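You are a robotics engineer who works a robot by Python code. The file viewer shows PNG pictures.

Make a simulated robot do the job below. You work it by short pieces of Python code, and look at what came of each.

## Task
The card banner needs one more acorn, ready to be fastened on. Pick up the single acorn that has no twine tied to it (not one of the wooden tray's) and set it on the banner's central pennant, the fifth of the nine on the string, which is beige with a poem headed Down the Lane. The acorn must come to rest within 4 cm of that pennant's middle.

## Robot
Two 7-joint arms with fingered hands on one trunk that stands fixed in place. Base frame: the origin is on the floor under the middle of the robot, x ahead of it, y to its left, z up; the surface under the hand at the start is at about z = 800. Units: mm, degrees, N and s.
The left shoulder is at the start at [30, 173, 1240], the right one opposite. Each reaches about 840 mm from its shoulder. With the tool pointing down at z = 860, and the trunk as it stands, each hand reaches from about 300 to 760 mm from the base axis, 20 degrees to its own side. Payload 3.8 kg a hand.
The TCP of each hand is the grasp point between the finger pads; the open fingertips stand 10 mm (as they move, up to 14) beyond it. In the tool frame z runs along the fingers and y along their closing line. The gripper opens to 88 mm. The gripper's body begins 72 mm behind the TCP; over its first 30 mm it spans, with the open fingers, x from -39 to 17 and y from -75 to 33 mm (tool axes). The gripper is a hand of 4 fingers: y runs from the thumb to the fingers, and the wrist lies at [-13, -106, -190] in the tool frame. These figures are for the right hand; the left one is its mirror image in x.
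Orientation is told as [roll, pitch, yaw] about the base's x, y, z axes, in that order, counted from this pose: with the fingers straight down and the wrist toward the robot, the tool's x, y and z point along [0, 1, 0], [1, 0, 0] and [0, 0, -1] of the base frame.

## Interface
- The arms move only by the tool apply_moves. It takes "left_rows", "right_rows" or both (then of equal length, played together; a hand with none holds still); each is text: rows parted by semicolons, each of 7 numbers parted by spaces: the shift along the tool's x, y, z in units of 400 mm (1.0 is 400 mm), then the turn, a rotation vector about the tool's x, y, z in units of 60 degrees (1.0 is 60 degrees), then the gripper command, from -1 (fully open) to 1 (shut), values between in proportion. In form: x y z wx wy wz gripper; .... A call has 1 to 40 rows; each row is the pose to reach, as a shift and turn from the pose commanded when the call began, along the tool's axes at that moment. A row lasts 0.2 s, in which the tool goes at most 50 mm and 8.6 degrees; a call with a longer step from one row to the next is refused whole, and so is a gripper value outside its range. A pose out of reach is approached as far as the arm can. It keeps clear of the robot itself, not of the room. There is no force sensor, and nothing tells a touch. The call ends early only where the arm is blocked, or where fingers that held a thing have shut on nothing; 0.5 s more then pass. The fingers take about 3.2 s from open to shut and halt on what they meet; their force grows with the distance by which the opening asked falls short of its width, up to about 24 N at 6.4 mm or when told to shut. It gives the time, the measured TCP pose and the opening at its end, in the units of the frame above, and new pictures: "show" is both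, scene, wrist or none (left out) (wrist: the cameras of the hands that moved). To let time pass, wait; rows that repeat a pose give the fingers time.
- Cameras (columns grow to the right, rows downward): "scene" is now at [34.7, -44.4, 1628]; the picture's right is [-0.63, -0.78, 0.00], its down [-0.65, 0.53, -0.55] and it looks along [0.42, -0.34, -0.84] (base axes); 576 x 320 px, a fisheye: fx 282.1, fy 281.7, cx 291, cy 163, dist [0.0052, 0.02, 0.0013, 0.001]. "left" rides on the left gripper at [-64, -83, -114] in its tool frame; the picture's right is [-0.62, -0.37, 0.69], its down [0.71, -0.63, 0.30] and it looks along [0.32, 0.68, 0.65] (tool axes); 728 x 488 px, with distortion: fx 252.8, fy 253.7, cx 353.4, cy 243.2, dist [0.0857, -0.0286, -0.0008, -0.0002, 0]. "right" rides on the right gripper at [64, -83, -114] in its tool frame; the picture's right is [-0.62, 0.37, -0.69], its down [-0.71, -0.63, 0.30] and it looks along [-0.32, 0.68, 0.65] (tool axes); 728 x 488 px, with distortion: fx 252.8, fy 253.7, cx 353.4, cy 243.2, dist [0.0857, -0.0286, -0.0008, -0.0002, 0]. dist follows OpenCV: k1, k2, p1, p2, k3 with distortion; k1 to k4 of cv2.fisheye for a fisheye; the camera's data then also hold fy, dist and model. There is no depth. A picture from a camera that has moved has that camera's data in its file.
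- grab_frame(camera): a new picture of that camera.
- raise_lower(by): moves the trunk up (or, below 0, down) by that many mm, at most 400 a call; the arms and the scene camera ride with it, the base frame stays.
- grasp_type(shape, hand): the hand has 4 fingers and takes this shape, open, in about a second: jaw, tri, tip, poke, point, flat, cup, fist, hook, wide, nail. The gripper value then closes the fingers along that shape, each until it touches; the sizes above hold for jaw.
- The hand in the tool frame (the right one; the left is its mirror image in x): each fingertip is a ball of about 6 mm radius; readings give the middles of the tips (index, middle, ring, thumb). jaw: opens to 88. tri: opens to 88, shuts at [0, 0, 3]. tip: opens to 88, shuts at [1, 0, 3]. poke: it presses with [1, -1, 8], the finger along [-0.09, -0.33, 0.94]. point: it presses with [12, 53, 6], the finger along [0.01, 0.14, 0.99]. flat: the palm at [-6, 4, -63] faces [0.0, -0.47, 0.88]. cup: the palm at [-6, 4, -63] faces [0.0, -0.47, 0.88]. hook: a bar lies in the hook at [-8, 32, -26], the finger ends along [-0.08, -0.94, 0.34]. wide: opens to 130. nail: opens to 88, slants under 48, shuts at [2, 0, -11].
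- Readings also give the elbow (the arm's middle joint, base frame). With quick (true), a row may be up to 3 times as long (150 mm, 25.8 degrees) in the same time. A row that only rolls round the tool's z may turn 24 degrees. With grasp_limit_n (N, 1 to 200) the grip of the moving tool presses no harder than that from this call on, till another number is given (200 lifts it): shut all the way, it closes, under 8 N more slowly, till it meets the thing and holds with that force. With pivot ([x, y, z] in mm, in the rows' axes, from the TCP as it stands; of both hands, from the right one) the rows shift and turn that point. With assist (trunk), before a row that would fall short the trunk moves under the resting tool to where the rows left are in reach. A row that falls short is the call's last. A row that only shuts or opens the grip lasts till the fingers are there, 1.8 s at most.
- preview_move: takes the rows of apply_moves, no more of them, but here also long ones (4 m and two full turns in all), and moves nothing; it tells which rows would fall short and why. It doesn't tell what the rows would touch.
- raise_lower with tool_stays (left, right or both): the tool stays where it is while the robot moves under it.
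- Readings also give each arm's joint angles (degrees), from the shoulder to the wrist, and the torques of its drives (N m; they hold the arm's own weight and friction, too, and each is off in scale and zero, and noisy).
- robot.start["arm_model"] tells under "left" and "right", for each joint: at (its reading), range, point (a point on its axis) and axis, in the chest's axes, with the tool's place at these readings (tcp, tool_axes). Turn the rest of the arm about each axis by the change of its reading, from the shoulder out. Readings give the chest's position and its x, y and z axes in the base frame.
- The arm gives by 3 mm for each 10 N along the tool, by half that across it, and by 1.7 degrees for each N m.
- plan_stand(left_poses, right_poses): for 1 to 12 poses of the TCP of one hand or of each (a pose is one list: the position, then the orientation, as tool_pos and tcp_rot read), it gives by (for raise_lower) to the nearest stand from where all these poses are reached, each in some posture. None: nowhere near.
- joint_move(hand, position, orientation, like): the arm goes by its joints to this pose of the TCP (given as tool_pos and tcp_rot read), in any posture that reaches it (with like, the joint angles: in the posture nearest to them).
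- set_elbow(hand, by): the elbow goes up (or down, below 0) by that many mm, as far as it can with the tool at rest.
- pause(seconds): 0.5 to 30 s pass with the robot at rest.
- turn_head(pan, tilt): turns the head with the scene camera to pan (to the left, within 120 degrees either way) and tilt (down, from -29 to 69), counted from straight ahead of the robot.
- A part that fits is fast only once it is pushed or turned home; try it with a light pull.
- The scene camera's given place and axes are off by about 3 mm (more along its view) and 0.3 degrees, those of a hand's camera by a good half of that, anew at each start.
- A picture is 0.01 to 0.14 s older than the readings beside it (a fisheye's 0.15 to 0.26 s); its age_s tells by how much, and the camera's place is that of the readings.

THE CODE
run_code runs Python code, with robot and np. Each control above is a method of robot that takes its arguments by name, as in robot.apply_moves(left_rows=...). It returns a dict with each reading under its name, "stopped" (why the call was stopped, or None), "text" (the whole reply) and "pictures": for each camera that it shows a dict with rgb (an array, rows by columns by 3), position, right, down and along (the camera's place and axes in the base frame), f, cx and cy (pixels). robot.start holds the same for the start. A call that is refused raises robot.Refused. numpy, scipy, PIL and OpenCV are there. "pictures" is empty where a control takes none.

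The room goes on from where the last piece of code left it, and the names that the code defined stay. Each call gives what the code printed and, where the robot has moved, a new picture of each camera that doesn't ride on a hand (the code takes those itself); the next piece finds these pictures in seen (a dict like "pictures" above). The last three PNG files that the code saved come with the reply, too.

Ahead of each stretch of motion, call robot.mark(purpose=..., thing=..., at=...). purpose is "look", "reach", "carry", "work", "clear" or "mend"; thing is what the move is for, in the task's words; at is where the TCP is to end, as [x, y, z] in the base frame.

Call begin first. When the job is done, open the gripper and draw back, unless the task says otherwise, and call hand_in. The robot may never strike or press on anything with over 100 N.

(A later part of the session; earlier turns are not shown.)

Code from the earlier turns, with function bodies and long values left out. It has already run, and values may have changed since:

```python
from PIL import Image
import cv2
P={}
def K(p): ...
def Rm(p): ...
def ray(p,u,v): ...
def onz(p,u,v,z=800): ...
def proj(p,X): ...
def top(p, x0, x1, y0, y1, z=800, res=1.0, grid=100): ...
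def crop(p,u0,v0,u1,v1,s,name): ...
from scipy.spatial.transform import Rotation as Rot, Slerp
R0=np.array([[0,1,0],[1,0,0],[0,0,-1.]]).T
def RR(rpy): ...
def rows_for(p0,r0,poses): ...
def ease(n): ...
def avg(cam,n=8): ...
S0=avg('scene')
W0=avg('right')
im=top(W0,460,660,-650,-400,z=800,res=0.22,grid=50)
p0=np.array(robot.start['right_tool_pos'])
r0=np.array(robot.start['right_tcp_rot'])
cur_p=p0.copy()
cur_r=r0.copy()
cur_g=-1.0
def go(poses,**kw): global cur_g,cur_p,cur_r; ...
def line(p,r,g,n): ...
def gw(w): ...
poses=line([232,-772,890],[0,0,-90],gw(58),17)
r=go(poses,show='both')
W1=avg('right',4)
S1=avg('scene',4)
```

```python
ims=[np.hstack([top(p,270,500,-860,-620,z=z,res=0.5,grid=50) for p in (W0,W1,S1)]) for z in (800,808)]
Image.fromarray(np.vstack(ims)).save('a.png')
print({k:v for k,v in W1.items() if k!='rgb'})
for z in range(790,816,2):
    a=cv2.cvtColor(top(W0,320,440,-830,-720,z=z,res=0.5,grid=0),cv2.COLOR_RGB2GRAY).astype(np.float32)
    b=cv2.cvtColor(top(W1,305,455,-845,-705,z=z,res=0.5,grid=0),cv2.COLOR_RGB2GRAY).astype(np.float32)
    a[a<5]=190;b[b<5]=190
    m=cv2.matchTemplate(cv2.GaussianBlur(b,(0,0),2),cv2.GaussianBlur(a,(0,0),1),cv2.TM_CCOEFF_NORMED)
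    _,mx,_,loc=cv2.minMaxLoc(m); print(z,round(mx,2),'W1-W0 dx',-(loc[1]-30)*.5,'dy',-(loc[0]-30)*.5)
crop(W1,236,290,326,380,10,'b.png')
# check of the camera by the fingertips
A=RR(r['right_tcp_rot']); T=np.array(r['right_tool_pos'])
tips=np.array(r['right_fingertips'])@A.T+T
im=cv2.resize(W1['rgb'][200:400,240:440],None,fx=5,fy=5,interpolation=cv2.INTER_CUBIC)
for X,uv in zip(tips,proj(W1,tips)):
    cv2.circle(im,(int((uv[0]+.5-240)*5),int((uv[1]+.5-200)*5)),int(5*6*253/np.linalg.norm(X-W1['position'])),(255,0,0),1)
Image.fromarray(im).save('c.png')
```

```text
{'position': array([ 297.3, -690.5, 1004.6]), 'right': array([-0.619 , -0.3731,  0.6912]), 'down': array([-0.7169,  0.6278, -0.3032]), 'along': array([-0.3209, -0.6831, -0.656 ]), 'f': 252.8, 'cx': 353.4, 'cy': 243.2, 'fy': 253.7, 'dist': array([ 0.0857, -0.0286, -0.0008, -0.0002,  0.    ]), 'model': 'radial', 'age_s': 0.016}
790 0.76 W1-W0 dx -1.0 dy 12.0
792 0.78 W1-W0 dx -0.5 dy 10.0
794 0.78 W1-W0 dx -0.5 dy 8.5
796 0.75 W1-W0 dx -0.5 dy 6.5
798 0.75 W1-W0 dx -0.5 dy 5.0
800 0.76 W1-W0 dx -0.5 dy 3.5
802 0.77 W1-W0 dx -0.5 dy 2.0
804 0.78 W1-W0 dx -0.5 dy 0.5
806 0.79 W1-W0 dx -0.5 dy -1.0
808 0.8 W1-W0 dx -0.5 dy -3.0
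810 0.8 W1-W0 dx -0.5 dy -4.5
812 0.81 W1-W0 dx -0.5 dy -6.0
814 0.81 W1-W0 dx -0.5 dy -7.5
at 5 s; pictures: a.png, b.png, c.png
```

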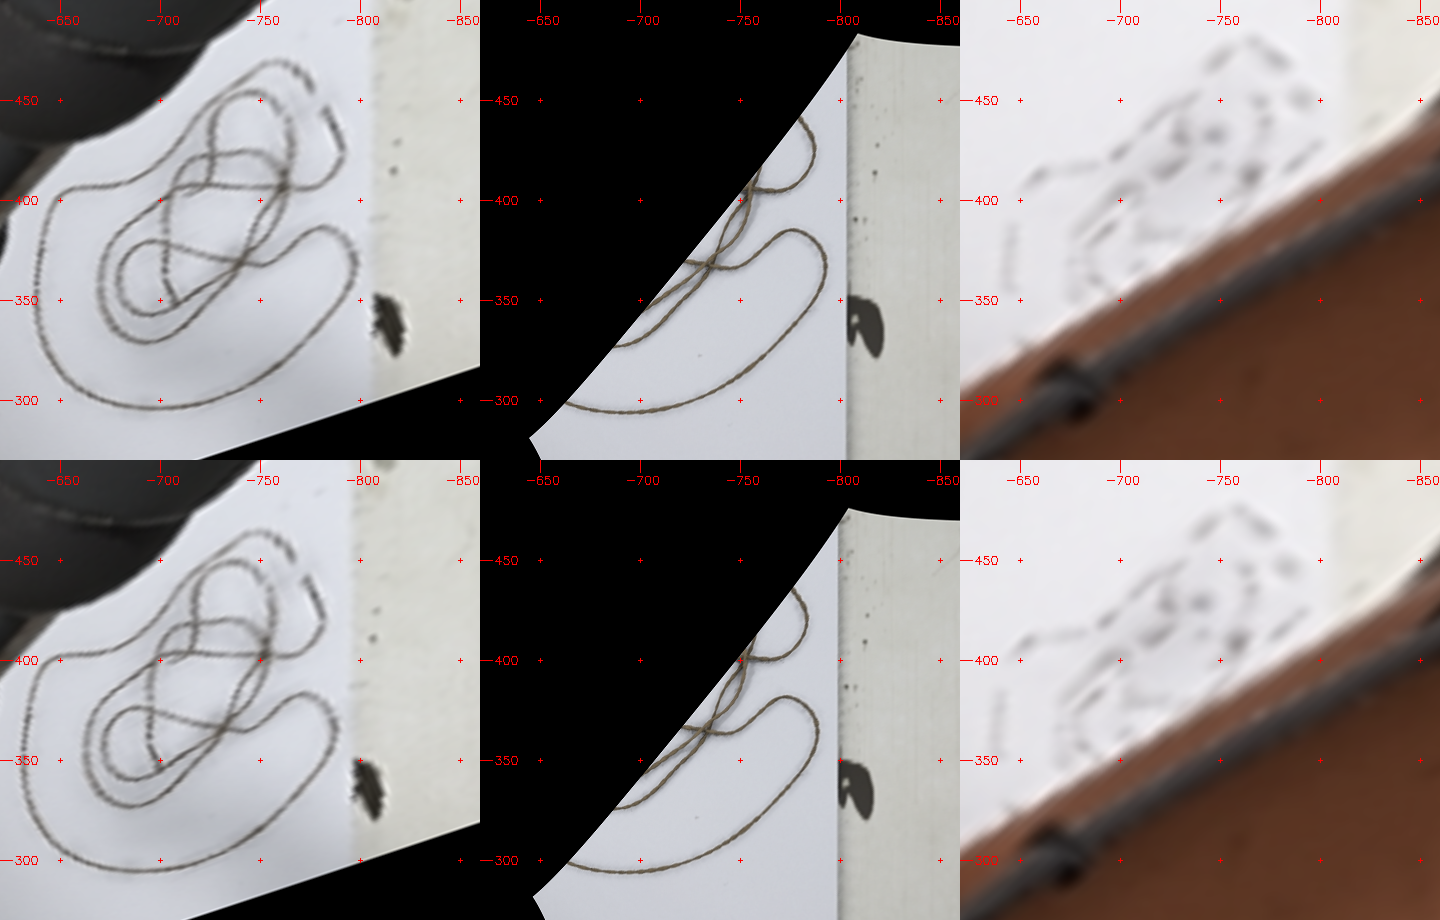

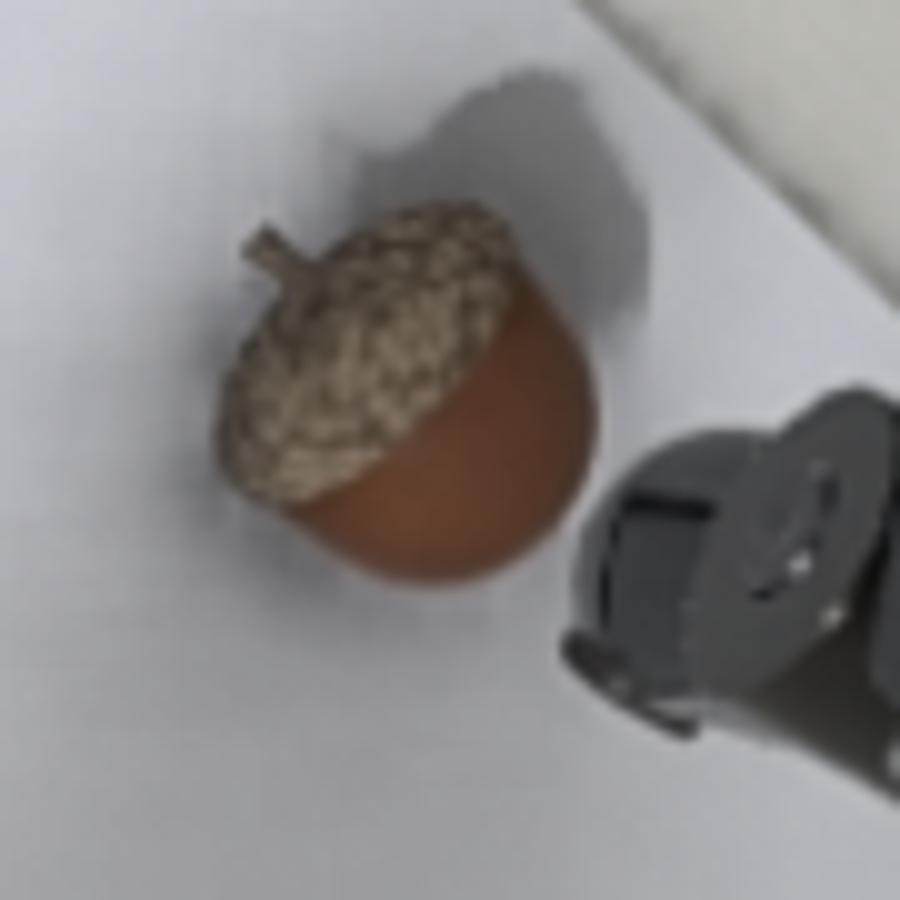

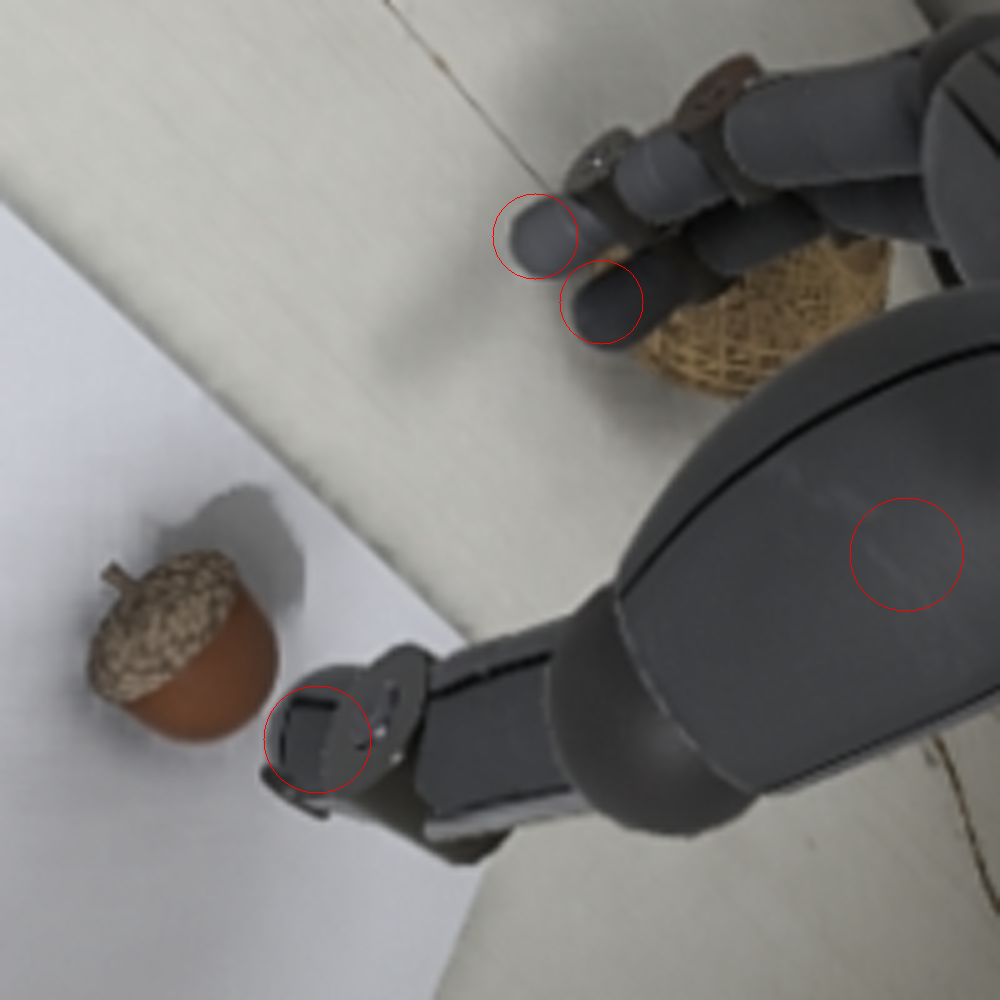

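```python
cur_p=np.array([234.0,-772,890.4]); cur_r=np.array([0,0,-89.9])
robot.mark(purpose='reach',thing='the single acorn with no twine',at=[223,-762.7,818.5])
tp=np.array([223,-762.7,818.5]); poses=[]
for s in ease(7):
    h=min(1,s*1.4)
    poses.append((cur_p+(tp-cur_p)*np.array([h,h,s]),cur_r+(np.array([0,0,-89])-cur_r)*h,cur_g+(gw(44)-cur_g)*s))
r=go(poses)
W2=avg('right',4)
def overlay(W,r,name):
    A=RR(r['right_tcp_rot']); T=np.array(r['right_tool_pos'])
    tips=np.array(r['right_fingertips'])@A.T+T
    im=cv2.resize(W['rgb'][200:400,240:440],None,fx=5,fy=5,interpolation=cv2.INTER_CUBIC)
    for X,rad in [(tips[0],6),(tips[1],6),(tips[3],6),(T+A@[0,0,3],12)]:
        uv=proj(W,X)[0]
        cv2.circle(im,(int((uv[0]+.5-240)*5),int((uv[1]+.5-200)*5)),int(5*rad*253/np.linalg.norm(X-W['position'])),(255,0,0),1)
    Image.fromarray(im).save(name)
overlay(W2,r,'a.png')
Image.fromarray(np.hstack([top(p,180,270,-810,-720,z=815.5,res=0.15,grid=10) for p in (W1,W2)])).save('b.png')
Image.fromarray(np.hstack([top(p,200,400,-860,-700,z=803,res=0.25,grid=20) for p in (W1,W2)])).save('c.png')
```

```text
stopped None
clock 6.4
right_tool_pos [222.5, -762.2, 817.5]
right_tcp_rot [0.0, 0.2, -89.1]
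right_grip_width 44.4
right_shape tri
right_fingertips [[6.6, 27.4, 3.7], [-8.4, 28.8, 3.1], [-20.5, -5.6, -45.9], [0.4, -28.2, 2.9]]
right_joint angles [56.5, 68.6, -30.6, 63.3, 24.8, -0.4, 9.4]
right_joint torques [-2.35, -15.98, -2.6, -3.7, 0.13, -0.68, 0.2]
right_elbow [185.7, -456.4, 1229.9]
right joints allow a turn about the tool's z of [50.0, -70.0]
chest position [0.3, 0.4, 1239.6]
at 6 s; pictures: scene, a.png, b.png, c.png
```

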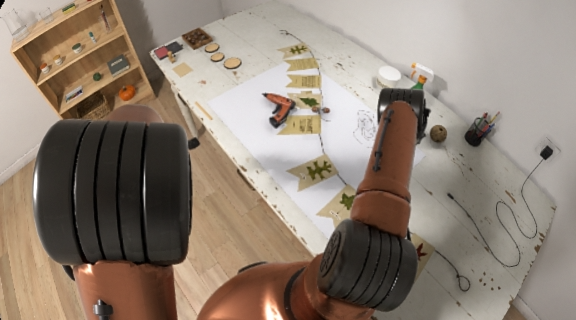

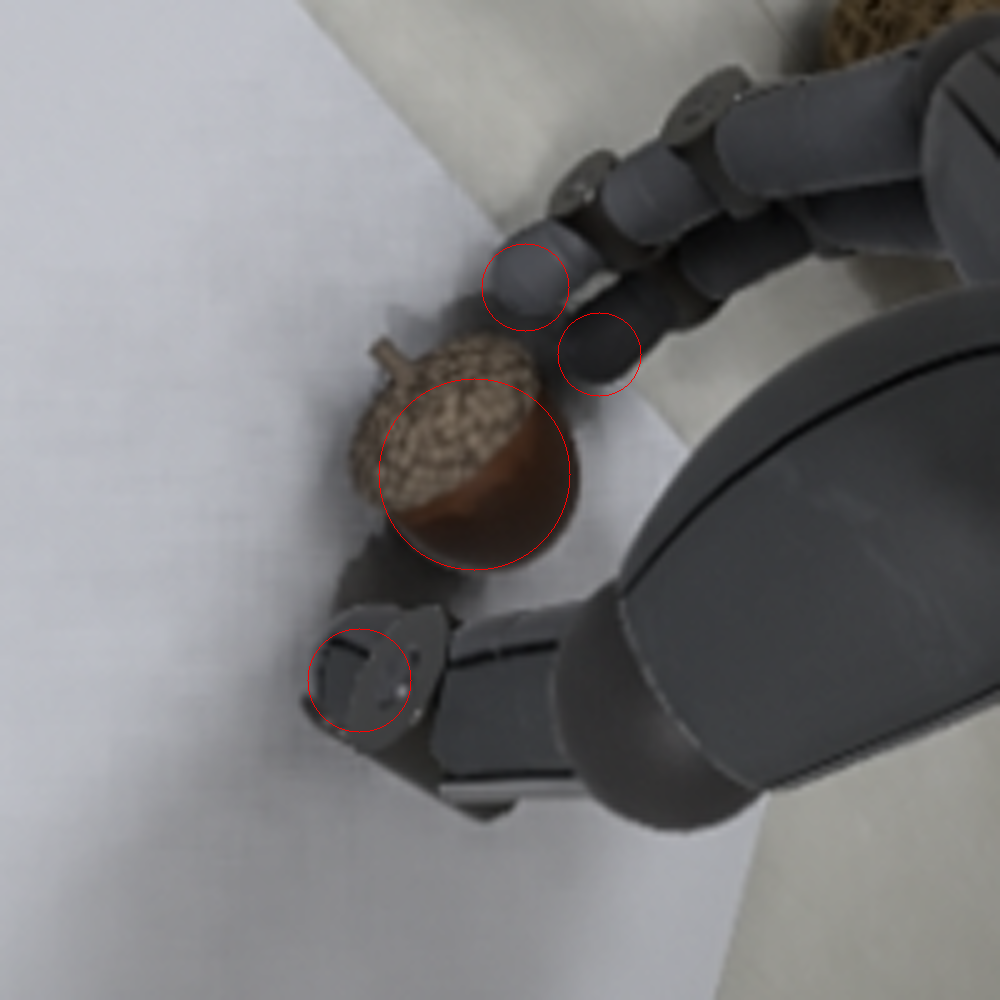

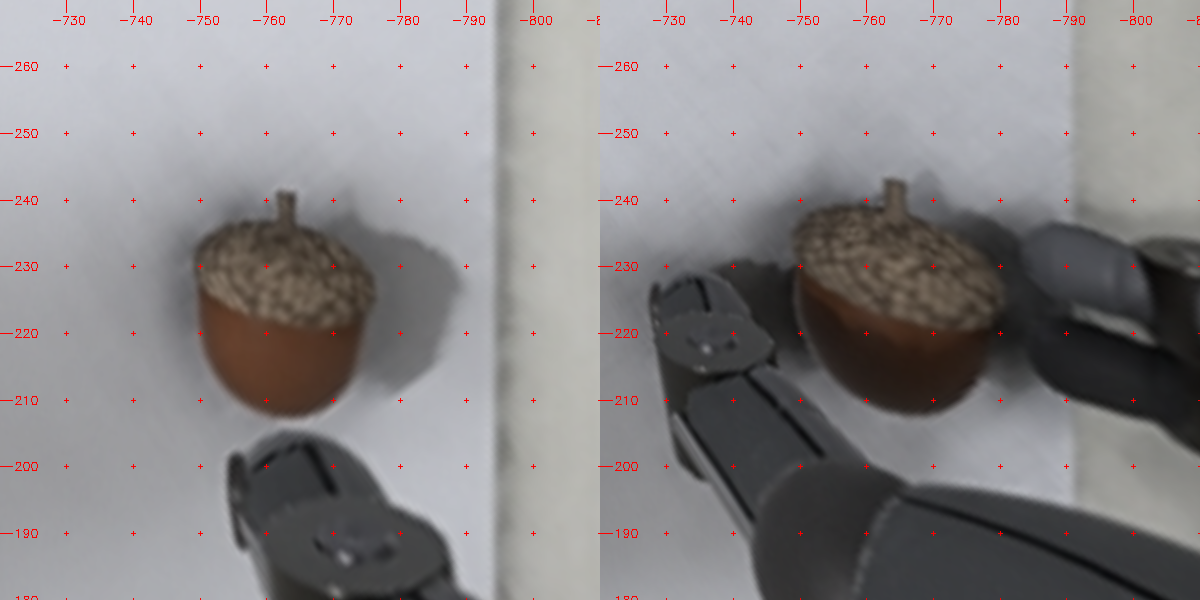

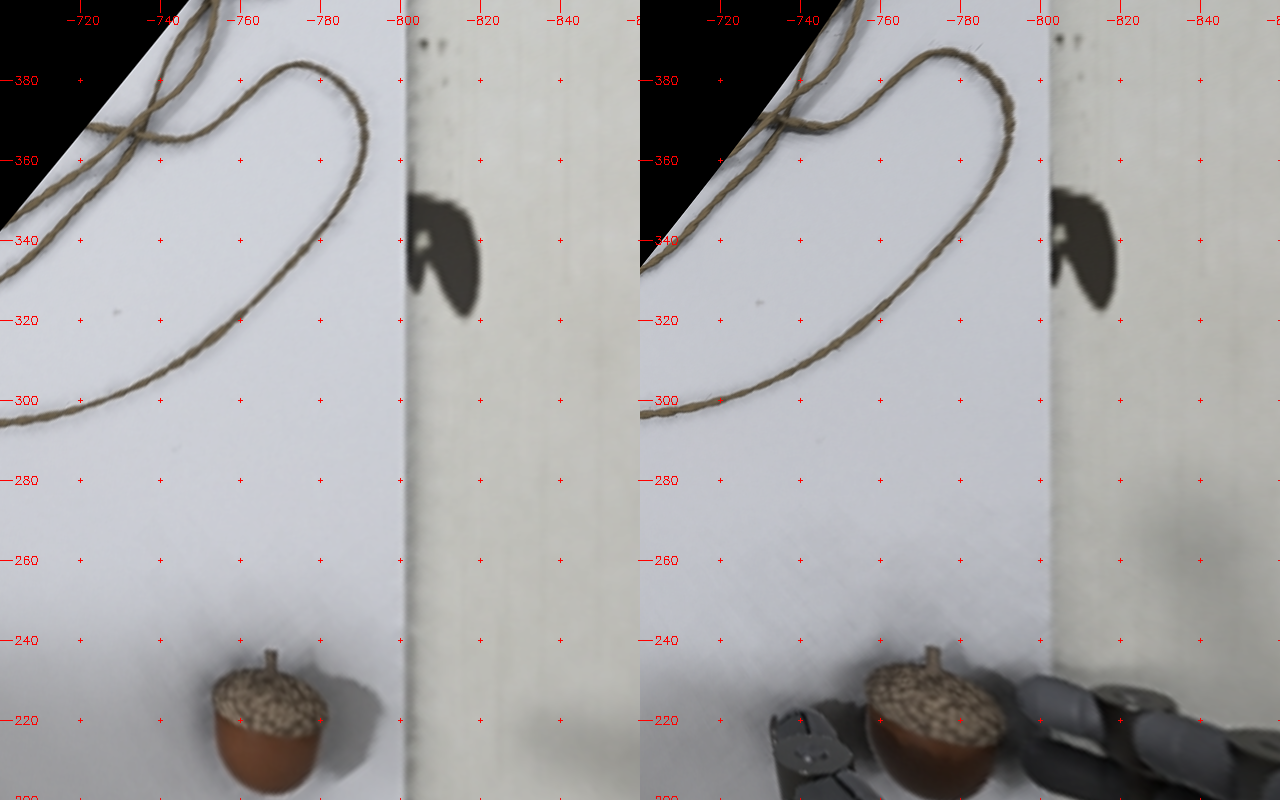

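```python
r=go([(cur_p,cur_r,1.0)],grasp_limit_n=8)
W3=avg('right',4); r3=r
overlay(W3,r,'a.png')
Image.fromarray(np.hstack([top(p,450,670,-680,-400,z=806,res=0.35,grid=20) for p in (W0,S1)])).save('b.png')
```

```text
stopped None
clock 8.3
right_tool_pos [222.6, -762.1, 817.7]
right_tcp_rot [0.0, 0.2, -89.1]
right_grip_width 16.2
right_shape tri
right_fingertips [[8.0, 12.9, 4.6], [-7.4, 10.7, 3.6], [-21.0, -6.4, -48.9], [0.0, -18.5, 2.7]]
right_joint angles [56.5, 68.6, -30.6, 63.4, 24.8, -0.4, 9.3]
right_joint torques [-2.05, -16.34, -2.13, -3.46, 0.06, -0.59, 0.16]
right_elbow [185.7, -456.4, 1229.9]
right joints allow a turn about the tool's z of [50.0, -70.0]
chest position [0.2, 0.5, 1239.6]
at 8 s; pictures: scene, a.png, b.png
```

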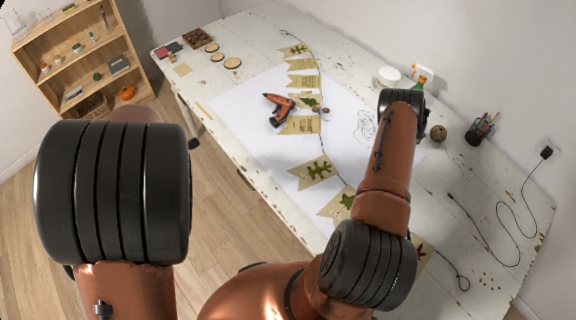

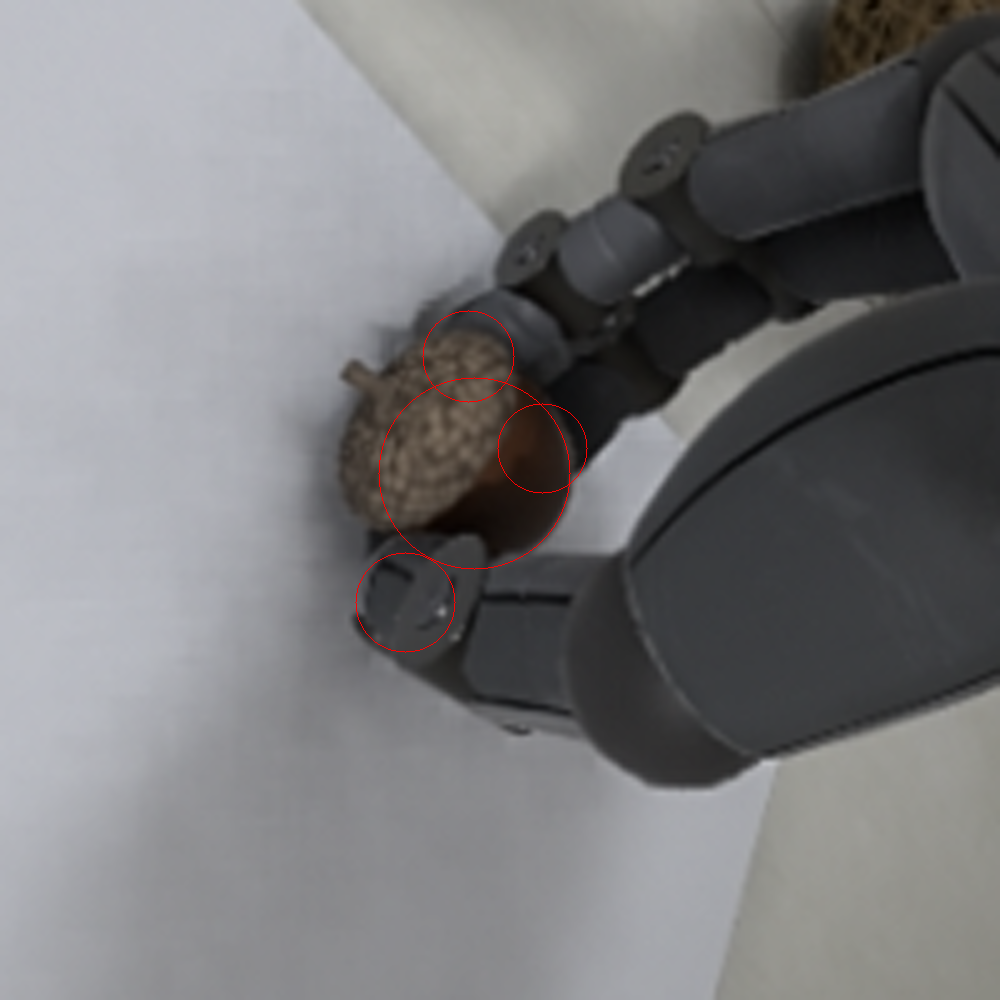

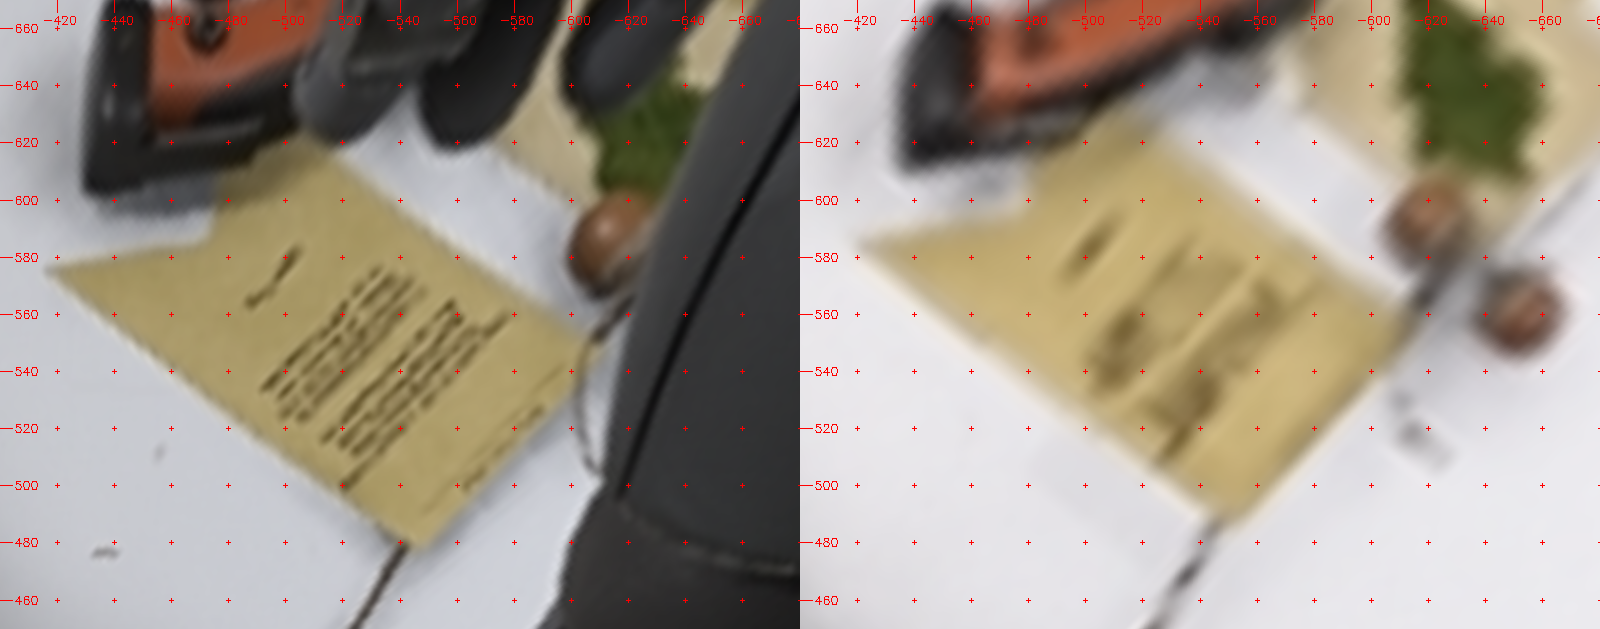

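```python
robot.mark(purpose='carry',thing='the acorn, to the central pennant',at=[557,-520,818])
a=cur_p.copy(); d=np.array([557,-520,858.]); b=a+[0,0,105]; c=d+[-15,-10,55]
poses=[]
for s in ease(17):
    p=(1-s)**3*a+3*s*(1-s)**2*b+3*s*s*(1-s)*c+s**3*d
    h=s*s*(3-2*s)
    poses.append((p,cur_r+(np.array([0,0,-37])-cur_r)*h,1.0))
# keep the steps under the limit by spacing along the arc
ss=np.linspace(0,1,400)[:,None]; C=(1-ss)**3*a+3*ss*(1-ss)**2*b+3*ss*ss*(1-ss)*c+ss**3*d
L=np.r_[0,np.cumsum(np.linalg.norm(np.diff(C,axis=0),axis=1))]
poses=[]
for e in ease(16):
    s=np.interp(e*L[-1],L,ss[:,0]); p=(1-s)**3*a+3*s*(1-s)**2*b+3*s*s*(1-s)*c+s**3*d
    poses.append((p,cur_r+(np.array([0,0,-37])-cur_r)*s*s*(3-2*s),1.0))
print(np.round([p for p,_,_ in poses]))
pv=robot.preview_move(right_rows=rows_for(cur_p,cur_r,poses))['text']; print(pv)
if 'every row is in reach' in pv:
    r=go(poses); r4=r
    W4=avg('right',4)
    overlay(W4,r,'a.png')
    Image.fromarray(W4['rgb']).resize((1456,976),Image.LANCZOS).save('b.png')
    Image.fromarray(np.hstack([top(p,450,670,-680,-400,z=806,res=0.35,grid=20) for p in (W0,W4)])).save('c.png')
```

```text
[[ 223. -763.  824.]
 [ 227. -760.  837.]
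 [ 238. -752.  854.]
 [ 258. -737.  869.]
 [ 284. -718.  881.]
 [ 314. -696.  890.]
 [ 347. -672.  895.]
 [ 381. -647.  898.]
 [ 415. -622.  899.]
 [ 449. -598.  897.]
 [ 479. -576.  893.]
 [ 507. -556.  888.]
 [ 529. -540.  880.]
 [ 546. -528.  872.]
 [ 555. -521.  862.]
 [ 557. -520.  858.]]
every row is in reach
right fingertips at the last pose, as now bent (base frame): [[572.0, -522.0, 854.0], [560.0, -533.0, 855.0], [539.0, -533.0, 907.0], [542.0, -509.0, 856.0]]
stopped None
clock 12.0
right_tool_pos [557.1, -519.8, 857.1]
right_tcp_rot [0.1, -0.2, -37.1]
right_grip_width 16.2
right_shape tri
right_fingertips [[8.0, 12.9, 4.6], [-7.9, 9.4, 2.5], [-21.7, -4.3, -54.5], [0.0, -18.5, 2.7]]
right_joint angles [27.0, 68.5, -21.1, 66.2, 9.7, -1.7, -4.5]
right_joint torques [-4.79, -15.43, -0.66, -4.46, 0.13, -0.5, 0.17]
right_elbow [302.2, -348.5, 1270.9]
right joints allow a turn about the tool's z of [60.0, -60.0]
chest position [0.3, 0.4, 1239.6]
at 12 s; pictures: scene, a.png, b.png, c.png
```

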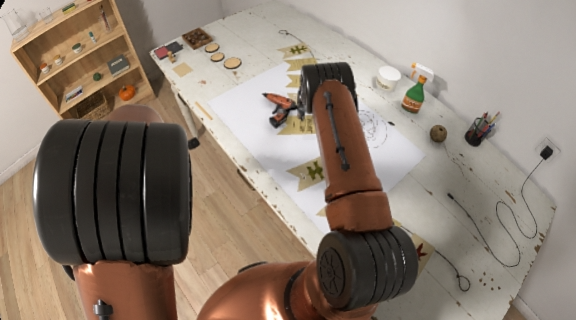

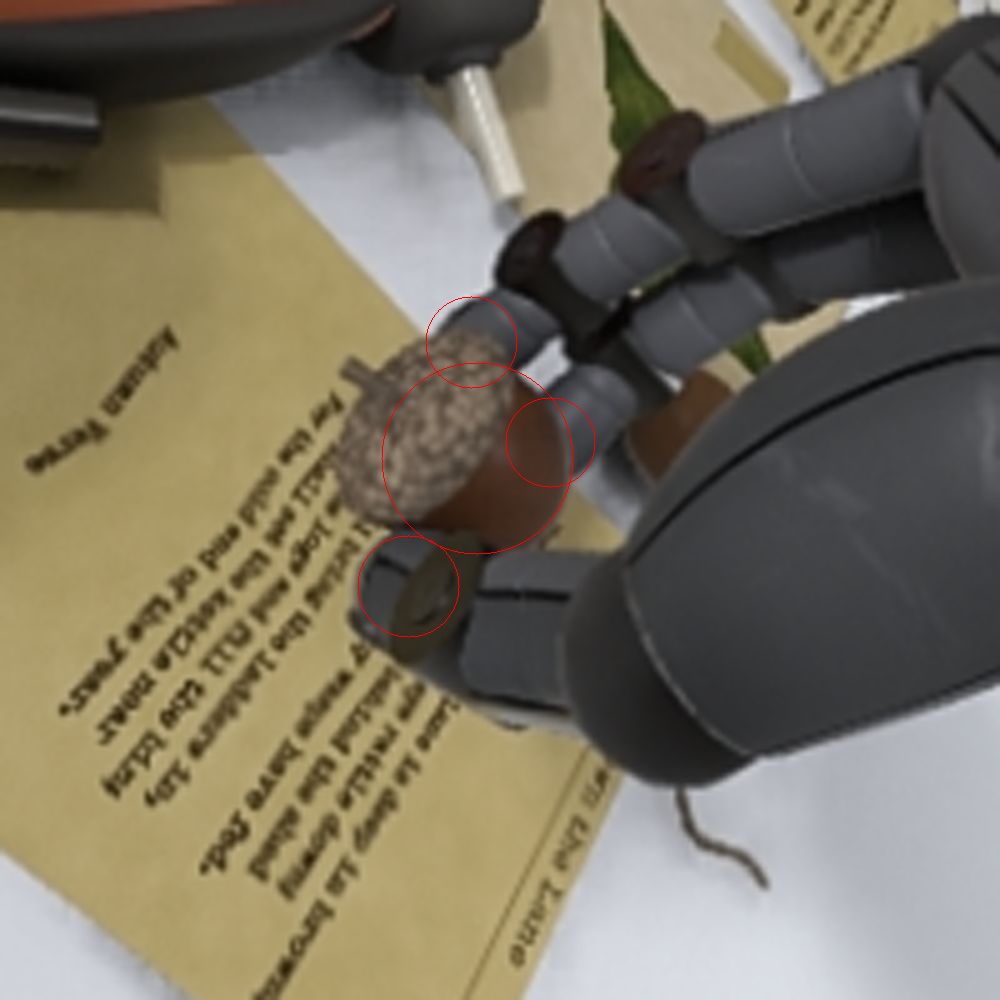

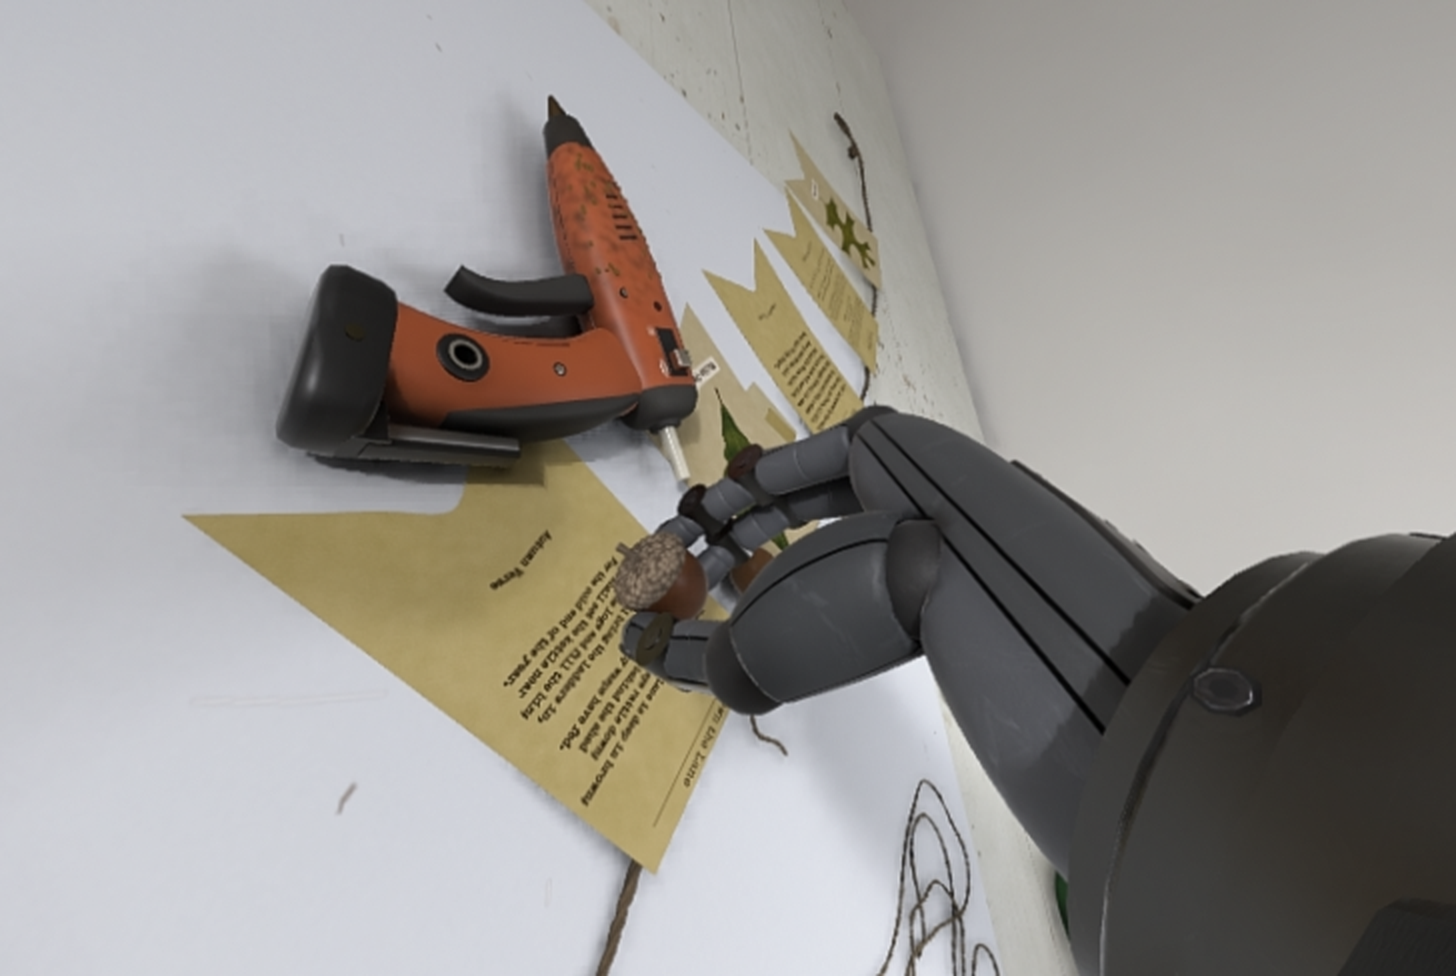

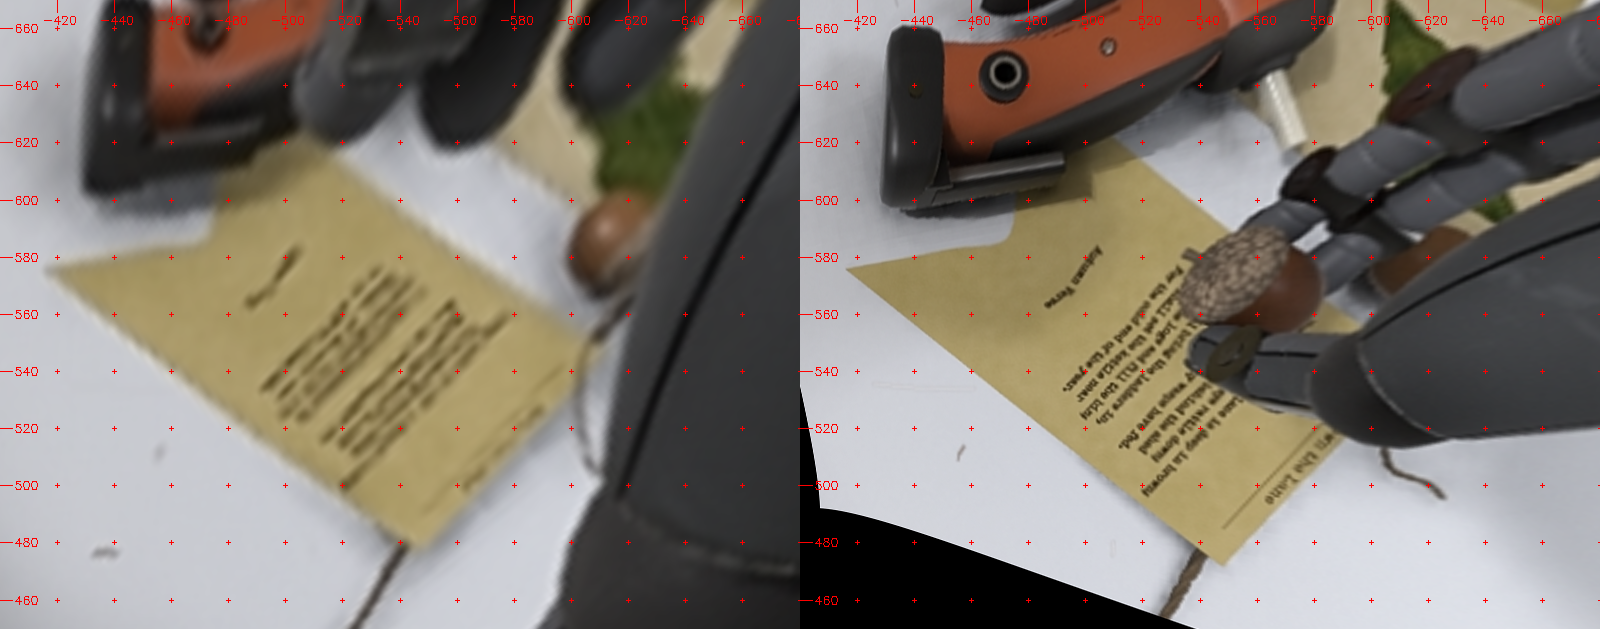

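```python
def match(pa,pb,x,y,h=14,zs=range(800,818,2)):
    out=[]
    for z in zs:
        a=cv2.cvtColor(top(pa,x-h,x+h,y-h,y+h,z=z,res=0.25,grid=0),cv2.COLOR_RGB2GRAY).astype(np.float32)
        b=cv2.cvtColor(top(pb,x-h-8,x+h+8,y-h-8,y+h+8,z=z,res=0.25,grid=0),cv2.COLOR_RGB2GRAY).astype(np.float32)
        m=cv2.matchTemplate(cv2.GaussianBlur(b,(0,0),5),cv2.GaussianBlur(a,(0,0),3),cv2.TM_CCOEFF_NORMED)
        _,mx,_,loc=cv2.minMaxLoc(m); out.append((z,round(mx,2),-(loc[1]-32)*.25,-(loc[0]-32)*.25))
    return out
for n,x,y in [('speck',511,-456),('tail',576,-420),('notch',584,-470),('verse',572,-496),('text',528,-505),('text2',510,-524),('corner',480,-548)]:
    print(n,match(W0,W4,x,y))
Image.fromarray(np.hstack([cv2.resize(W['rgb'][255:325,297:367],None,fx=10,fy=10,interpolation=cv2.INTER_CUBIC) for W in (W2,W4)])).save('a.png')
```

```text
speck [(800, 0.94, -4.75, 0.25), (802, 0.94, -3.0, 0.0), (804, 0.94, -1.25, -0.25), (806, 0.94, 0.5, -0.5), (808, 0.93, 2.25, -0.75), (810, 0.93, 3.75, -0.75), (812, 0.9, 5.25, -0.75), (814, 0.93, 6.75, -0.75), (816, 0.97, 8.0, -1.0)]
tail [(800, 0.99, -4.25, 0.25), (802, 0.99, -2.75, 0.0), (804, 0.99, -1.5, -0.75), (806, 0.99, -0.25, -1.25), (808, 0.99, 1.0, -1.75), (810, 0.98, 2.0, -2.25), (812, 0.96, 3.25, -2.25), (814, 0.93, 4.25, -1.75), (816, 0.92, 5.25, -1.25)]
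notch [(800, 0.93, -4.25, 0.0), (802, 0.92, -3.0, -0.25), (804, 0.94, -1.75, -0.5), (806, 0.97, -0.25, -0.5), (808, 0.98, 1.0, -0.5), (810, 0.99, 2.0, -0.5), (812, 0.99, 3.25, -0.5), (814, 0.99, 4.5, -0.75), (816, 0.98, 5.5, -1.0)]
verse [(800, 0.84, -3.75, -0.25), (802, 0.85, -2.5, -0.25), (804, 0.85, -1.0, -0.25), (806, 0.85, 0.25, 0.0), (808, 0.86, 1.5, 0.0), (810, 0.87, 3.0, 0.0), (812, 0.87, 4.5, 0.0), (814, 0.86, 5.5, 0.25), (816, 0.85, 6.75, 0.5)]
text [(800, 0.95, -5.75, -0.25), (802, 0.94, -4.0, -0.25), (804, 0.93, -2.25, -0.25), (806, 0.93, -0.5, -0.25), (808, 0.92, 1.25, -0.25), (810, 0.92, 2.75, 0.0), (812, 0.91, 4.5, 0.0), (814, 0.91, 6.0, 0.25), (816, 0.9, 7.5, 0.5)]
text2 [(800, 0.95, -7.75, -0.75), (802, 0.94, -5.75, -0.5), (804, 0.94, -3.75, -0.5), (806, 0.94, -2.0, -0.25), (808, 0.94, 0.0, -0.25), (810, 0.94, 1.75, 0.0), (812, 0.94, 3.5, 0.5), (814, 0.94, 5.0, 1.0), (816, 0.94, 7.0, 1.0)]
corner [(800, 0.94, -8.0, 0.0), (802, 0.94, -6.25, 0.5), (804, 0.94, -4.0, 0.75), (806, 0.94, -2.25, 1.25), (808, 0.93, -0.25, 1.75), (810, 0.93, 1.75, 2.25), (812, 0.92, 3.75, 2.75), (814, 0.9, 5.75, 3.5), (816, 0.89, 8.0, 4.25)]
at 12 s; pictures: a.png
```

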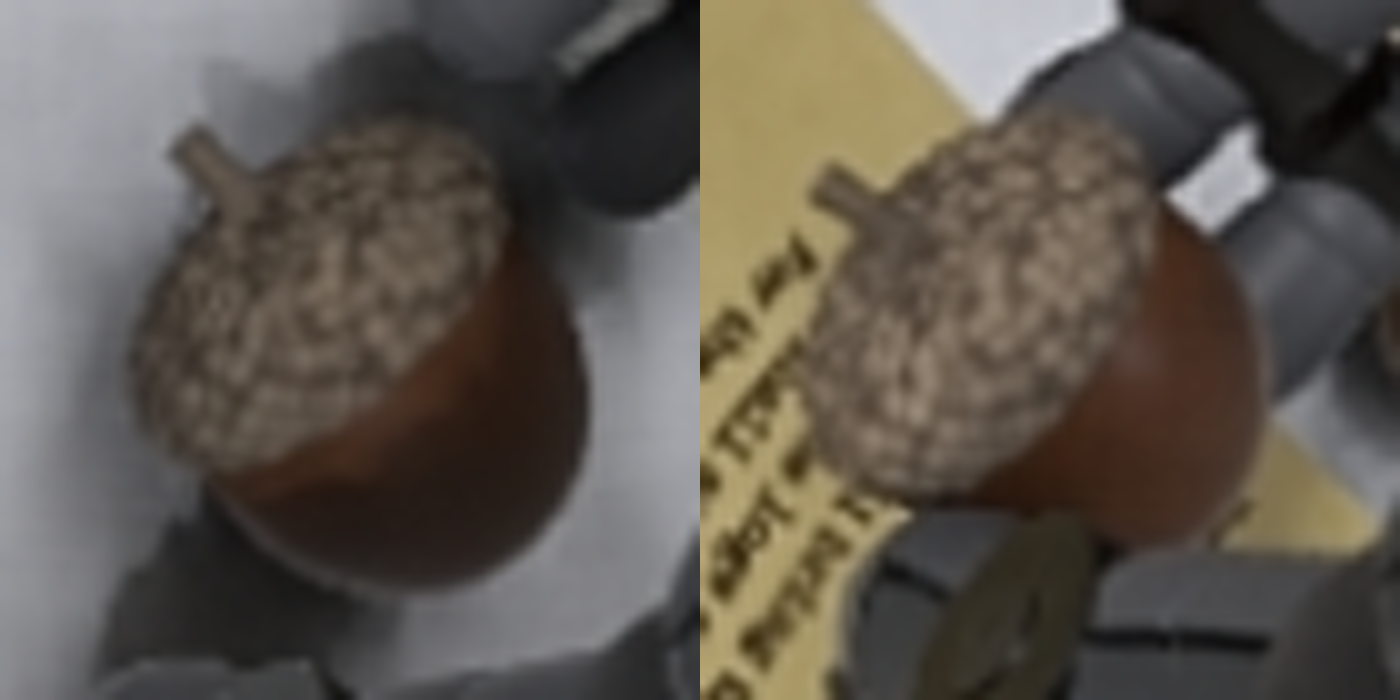

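```python
robot.mark(purpose='carry',thing='the acorn, onto the central pennant',at=[558,-522,818.3])
r=go(line([558,-522,818.3],cur_r,1.0,6))
W5=avg('right',4)
overlay(W5,r,'a.png')
Image.fromarray(np.hstack([top(p,450,670,-680,-400,z=806.5,res=0.35,grid=20) for p in (W4,W5)])).save('b.png')
```

```text
stopped None
clock 13.6
right_tool_pos [559.9, -522.6, 818.3]
right_tcp_rot [0.1, -0.1, -37.1]
right_grip_width 16.2
right_shape tri
right_fingertips [[7.7, 13.0, 3.6], [-6.6, 11.2, 2.6], [-21.7, -4.3, -54.5], [0.0, -18.5, 2.7]]
right_joint angles [29.6, 75.1, -20.4, 58.9, 9.6, -1.3, -4.4]
right_joint torques [-4.36, -15.51, -0.61, -4.17, 0.09, -0.52, 0.17]
right_elbow [301.7, -349.6, 1230.7]
right joints allow a turn about the tool's z of [50.0, -50.0]
chest position [0.3, 0.5, 1239.6]
at 14 s; pictures: scene, a.png, b.png
```

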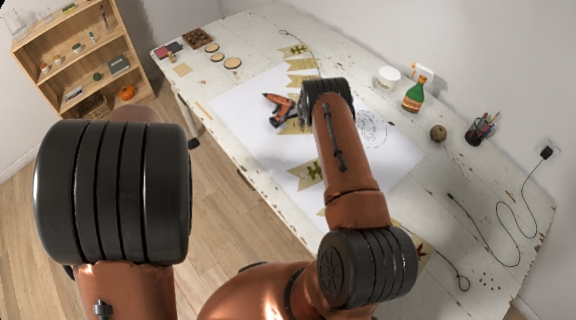

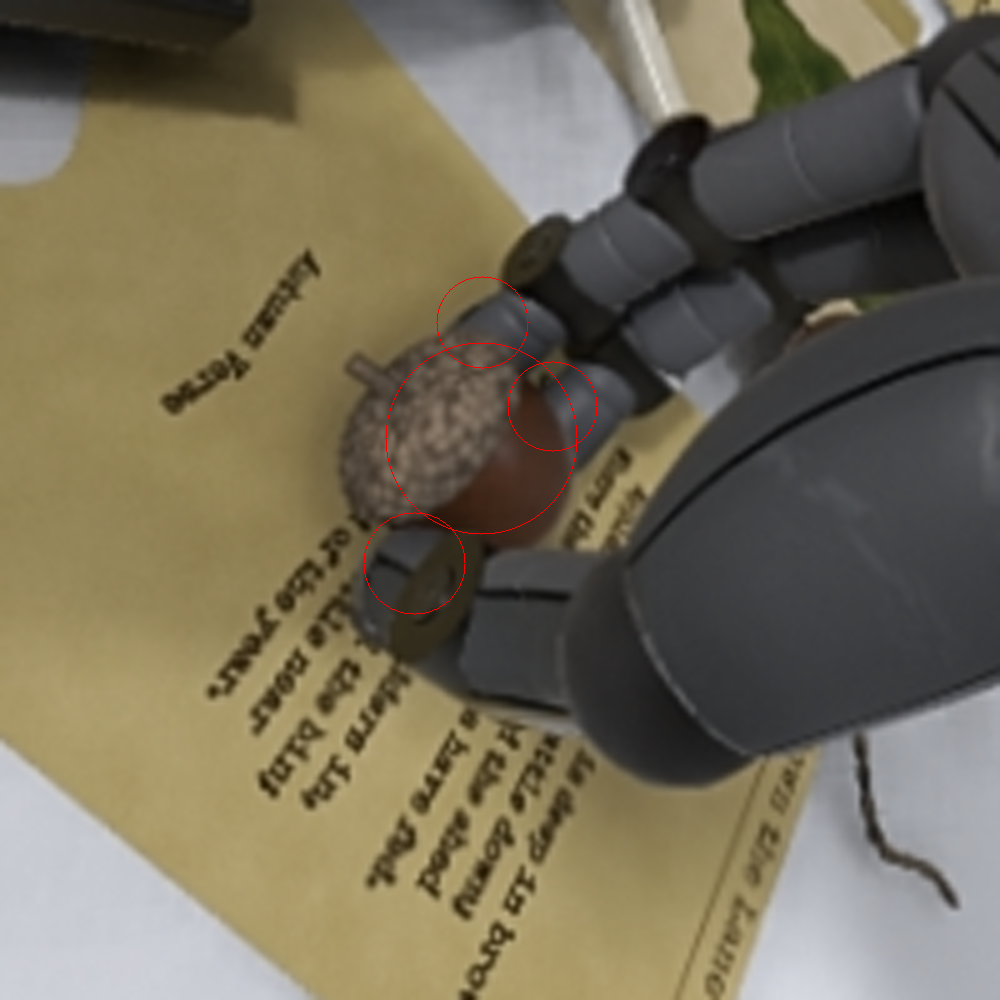

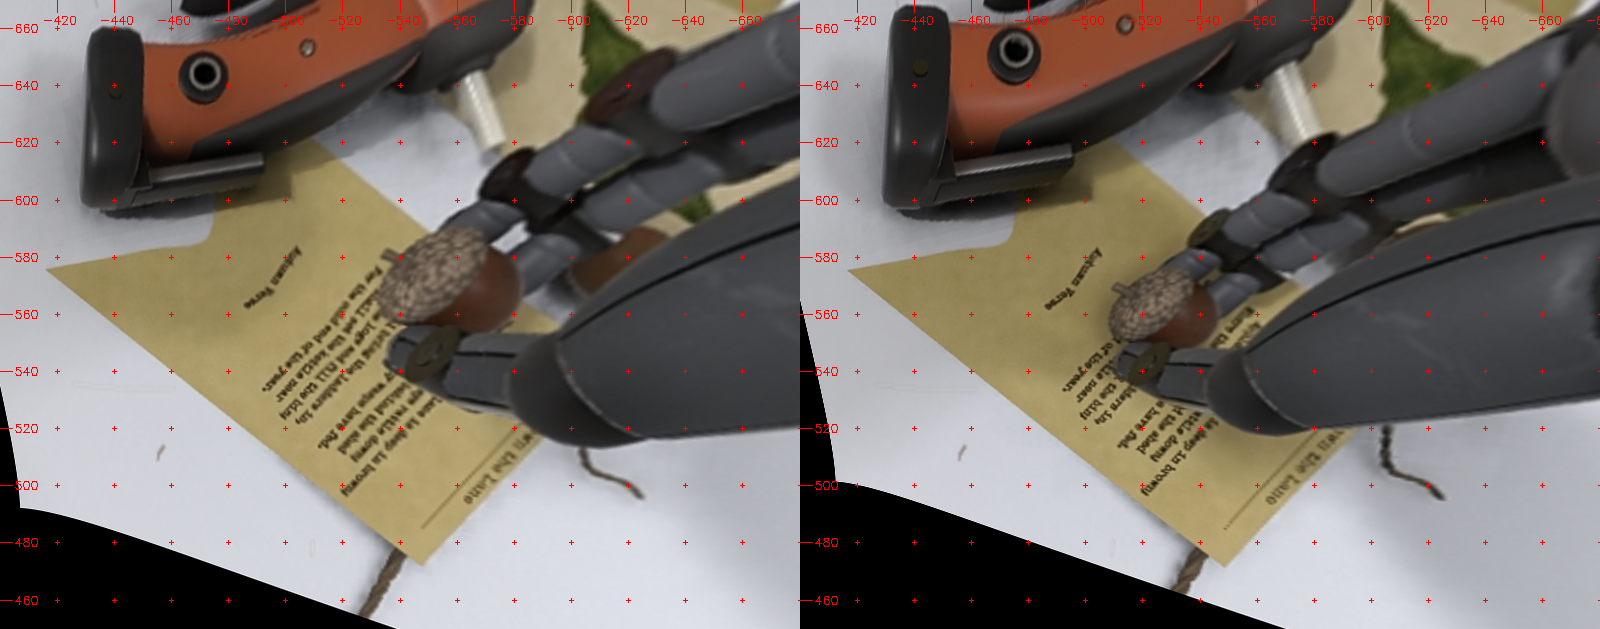

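```python
robot.mark(purpose='clear',thing='the acorn on the central pennant',at=[558,-522,818.3])
r=go([(cur_p,cur_r,gw(w)) for w in (20,25,32,46)])
W6=avg('right',4)
overlay(W6,r,'a.png')
Image.fromarray(top(W6,450,670,-680,-400,z=818.5,res=0.3,grid=20)).save('b.png')
```

```text
stopped None
clock 15.5
right_tool_pos [559.8, -522.8, 818.2]
right_tcp_rot [0.1, -0.1, -37.1]
right_grip_width 43.5
right_shape tri
right_fingertips [[7.0, 28.7, 5.0], [-6.4, 28.6, 4.7], [-20.8, -6.3, -46.9], [-0.1, -28.7, 3.3]]
right_joint angles [29.6, 75.1, -20.4, 58.9, 9.6, -1.3, -4.4]
right_joint torques [-4.54, -16.1, -0.35, -4.16, 0.06, -0.58, 0.16]
right_elbow [301.7, -349.6, 1230.7]
right joints allow a turn about the tool's z of [50.0, -50.0]
chest position [0.4, 0.5, 1239.6]
at 16 s; pictures: scene, a.png, b.png
```

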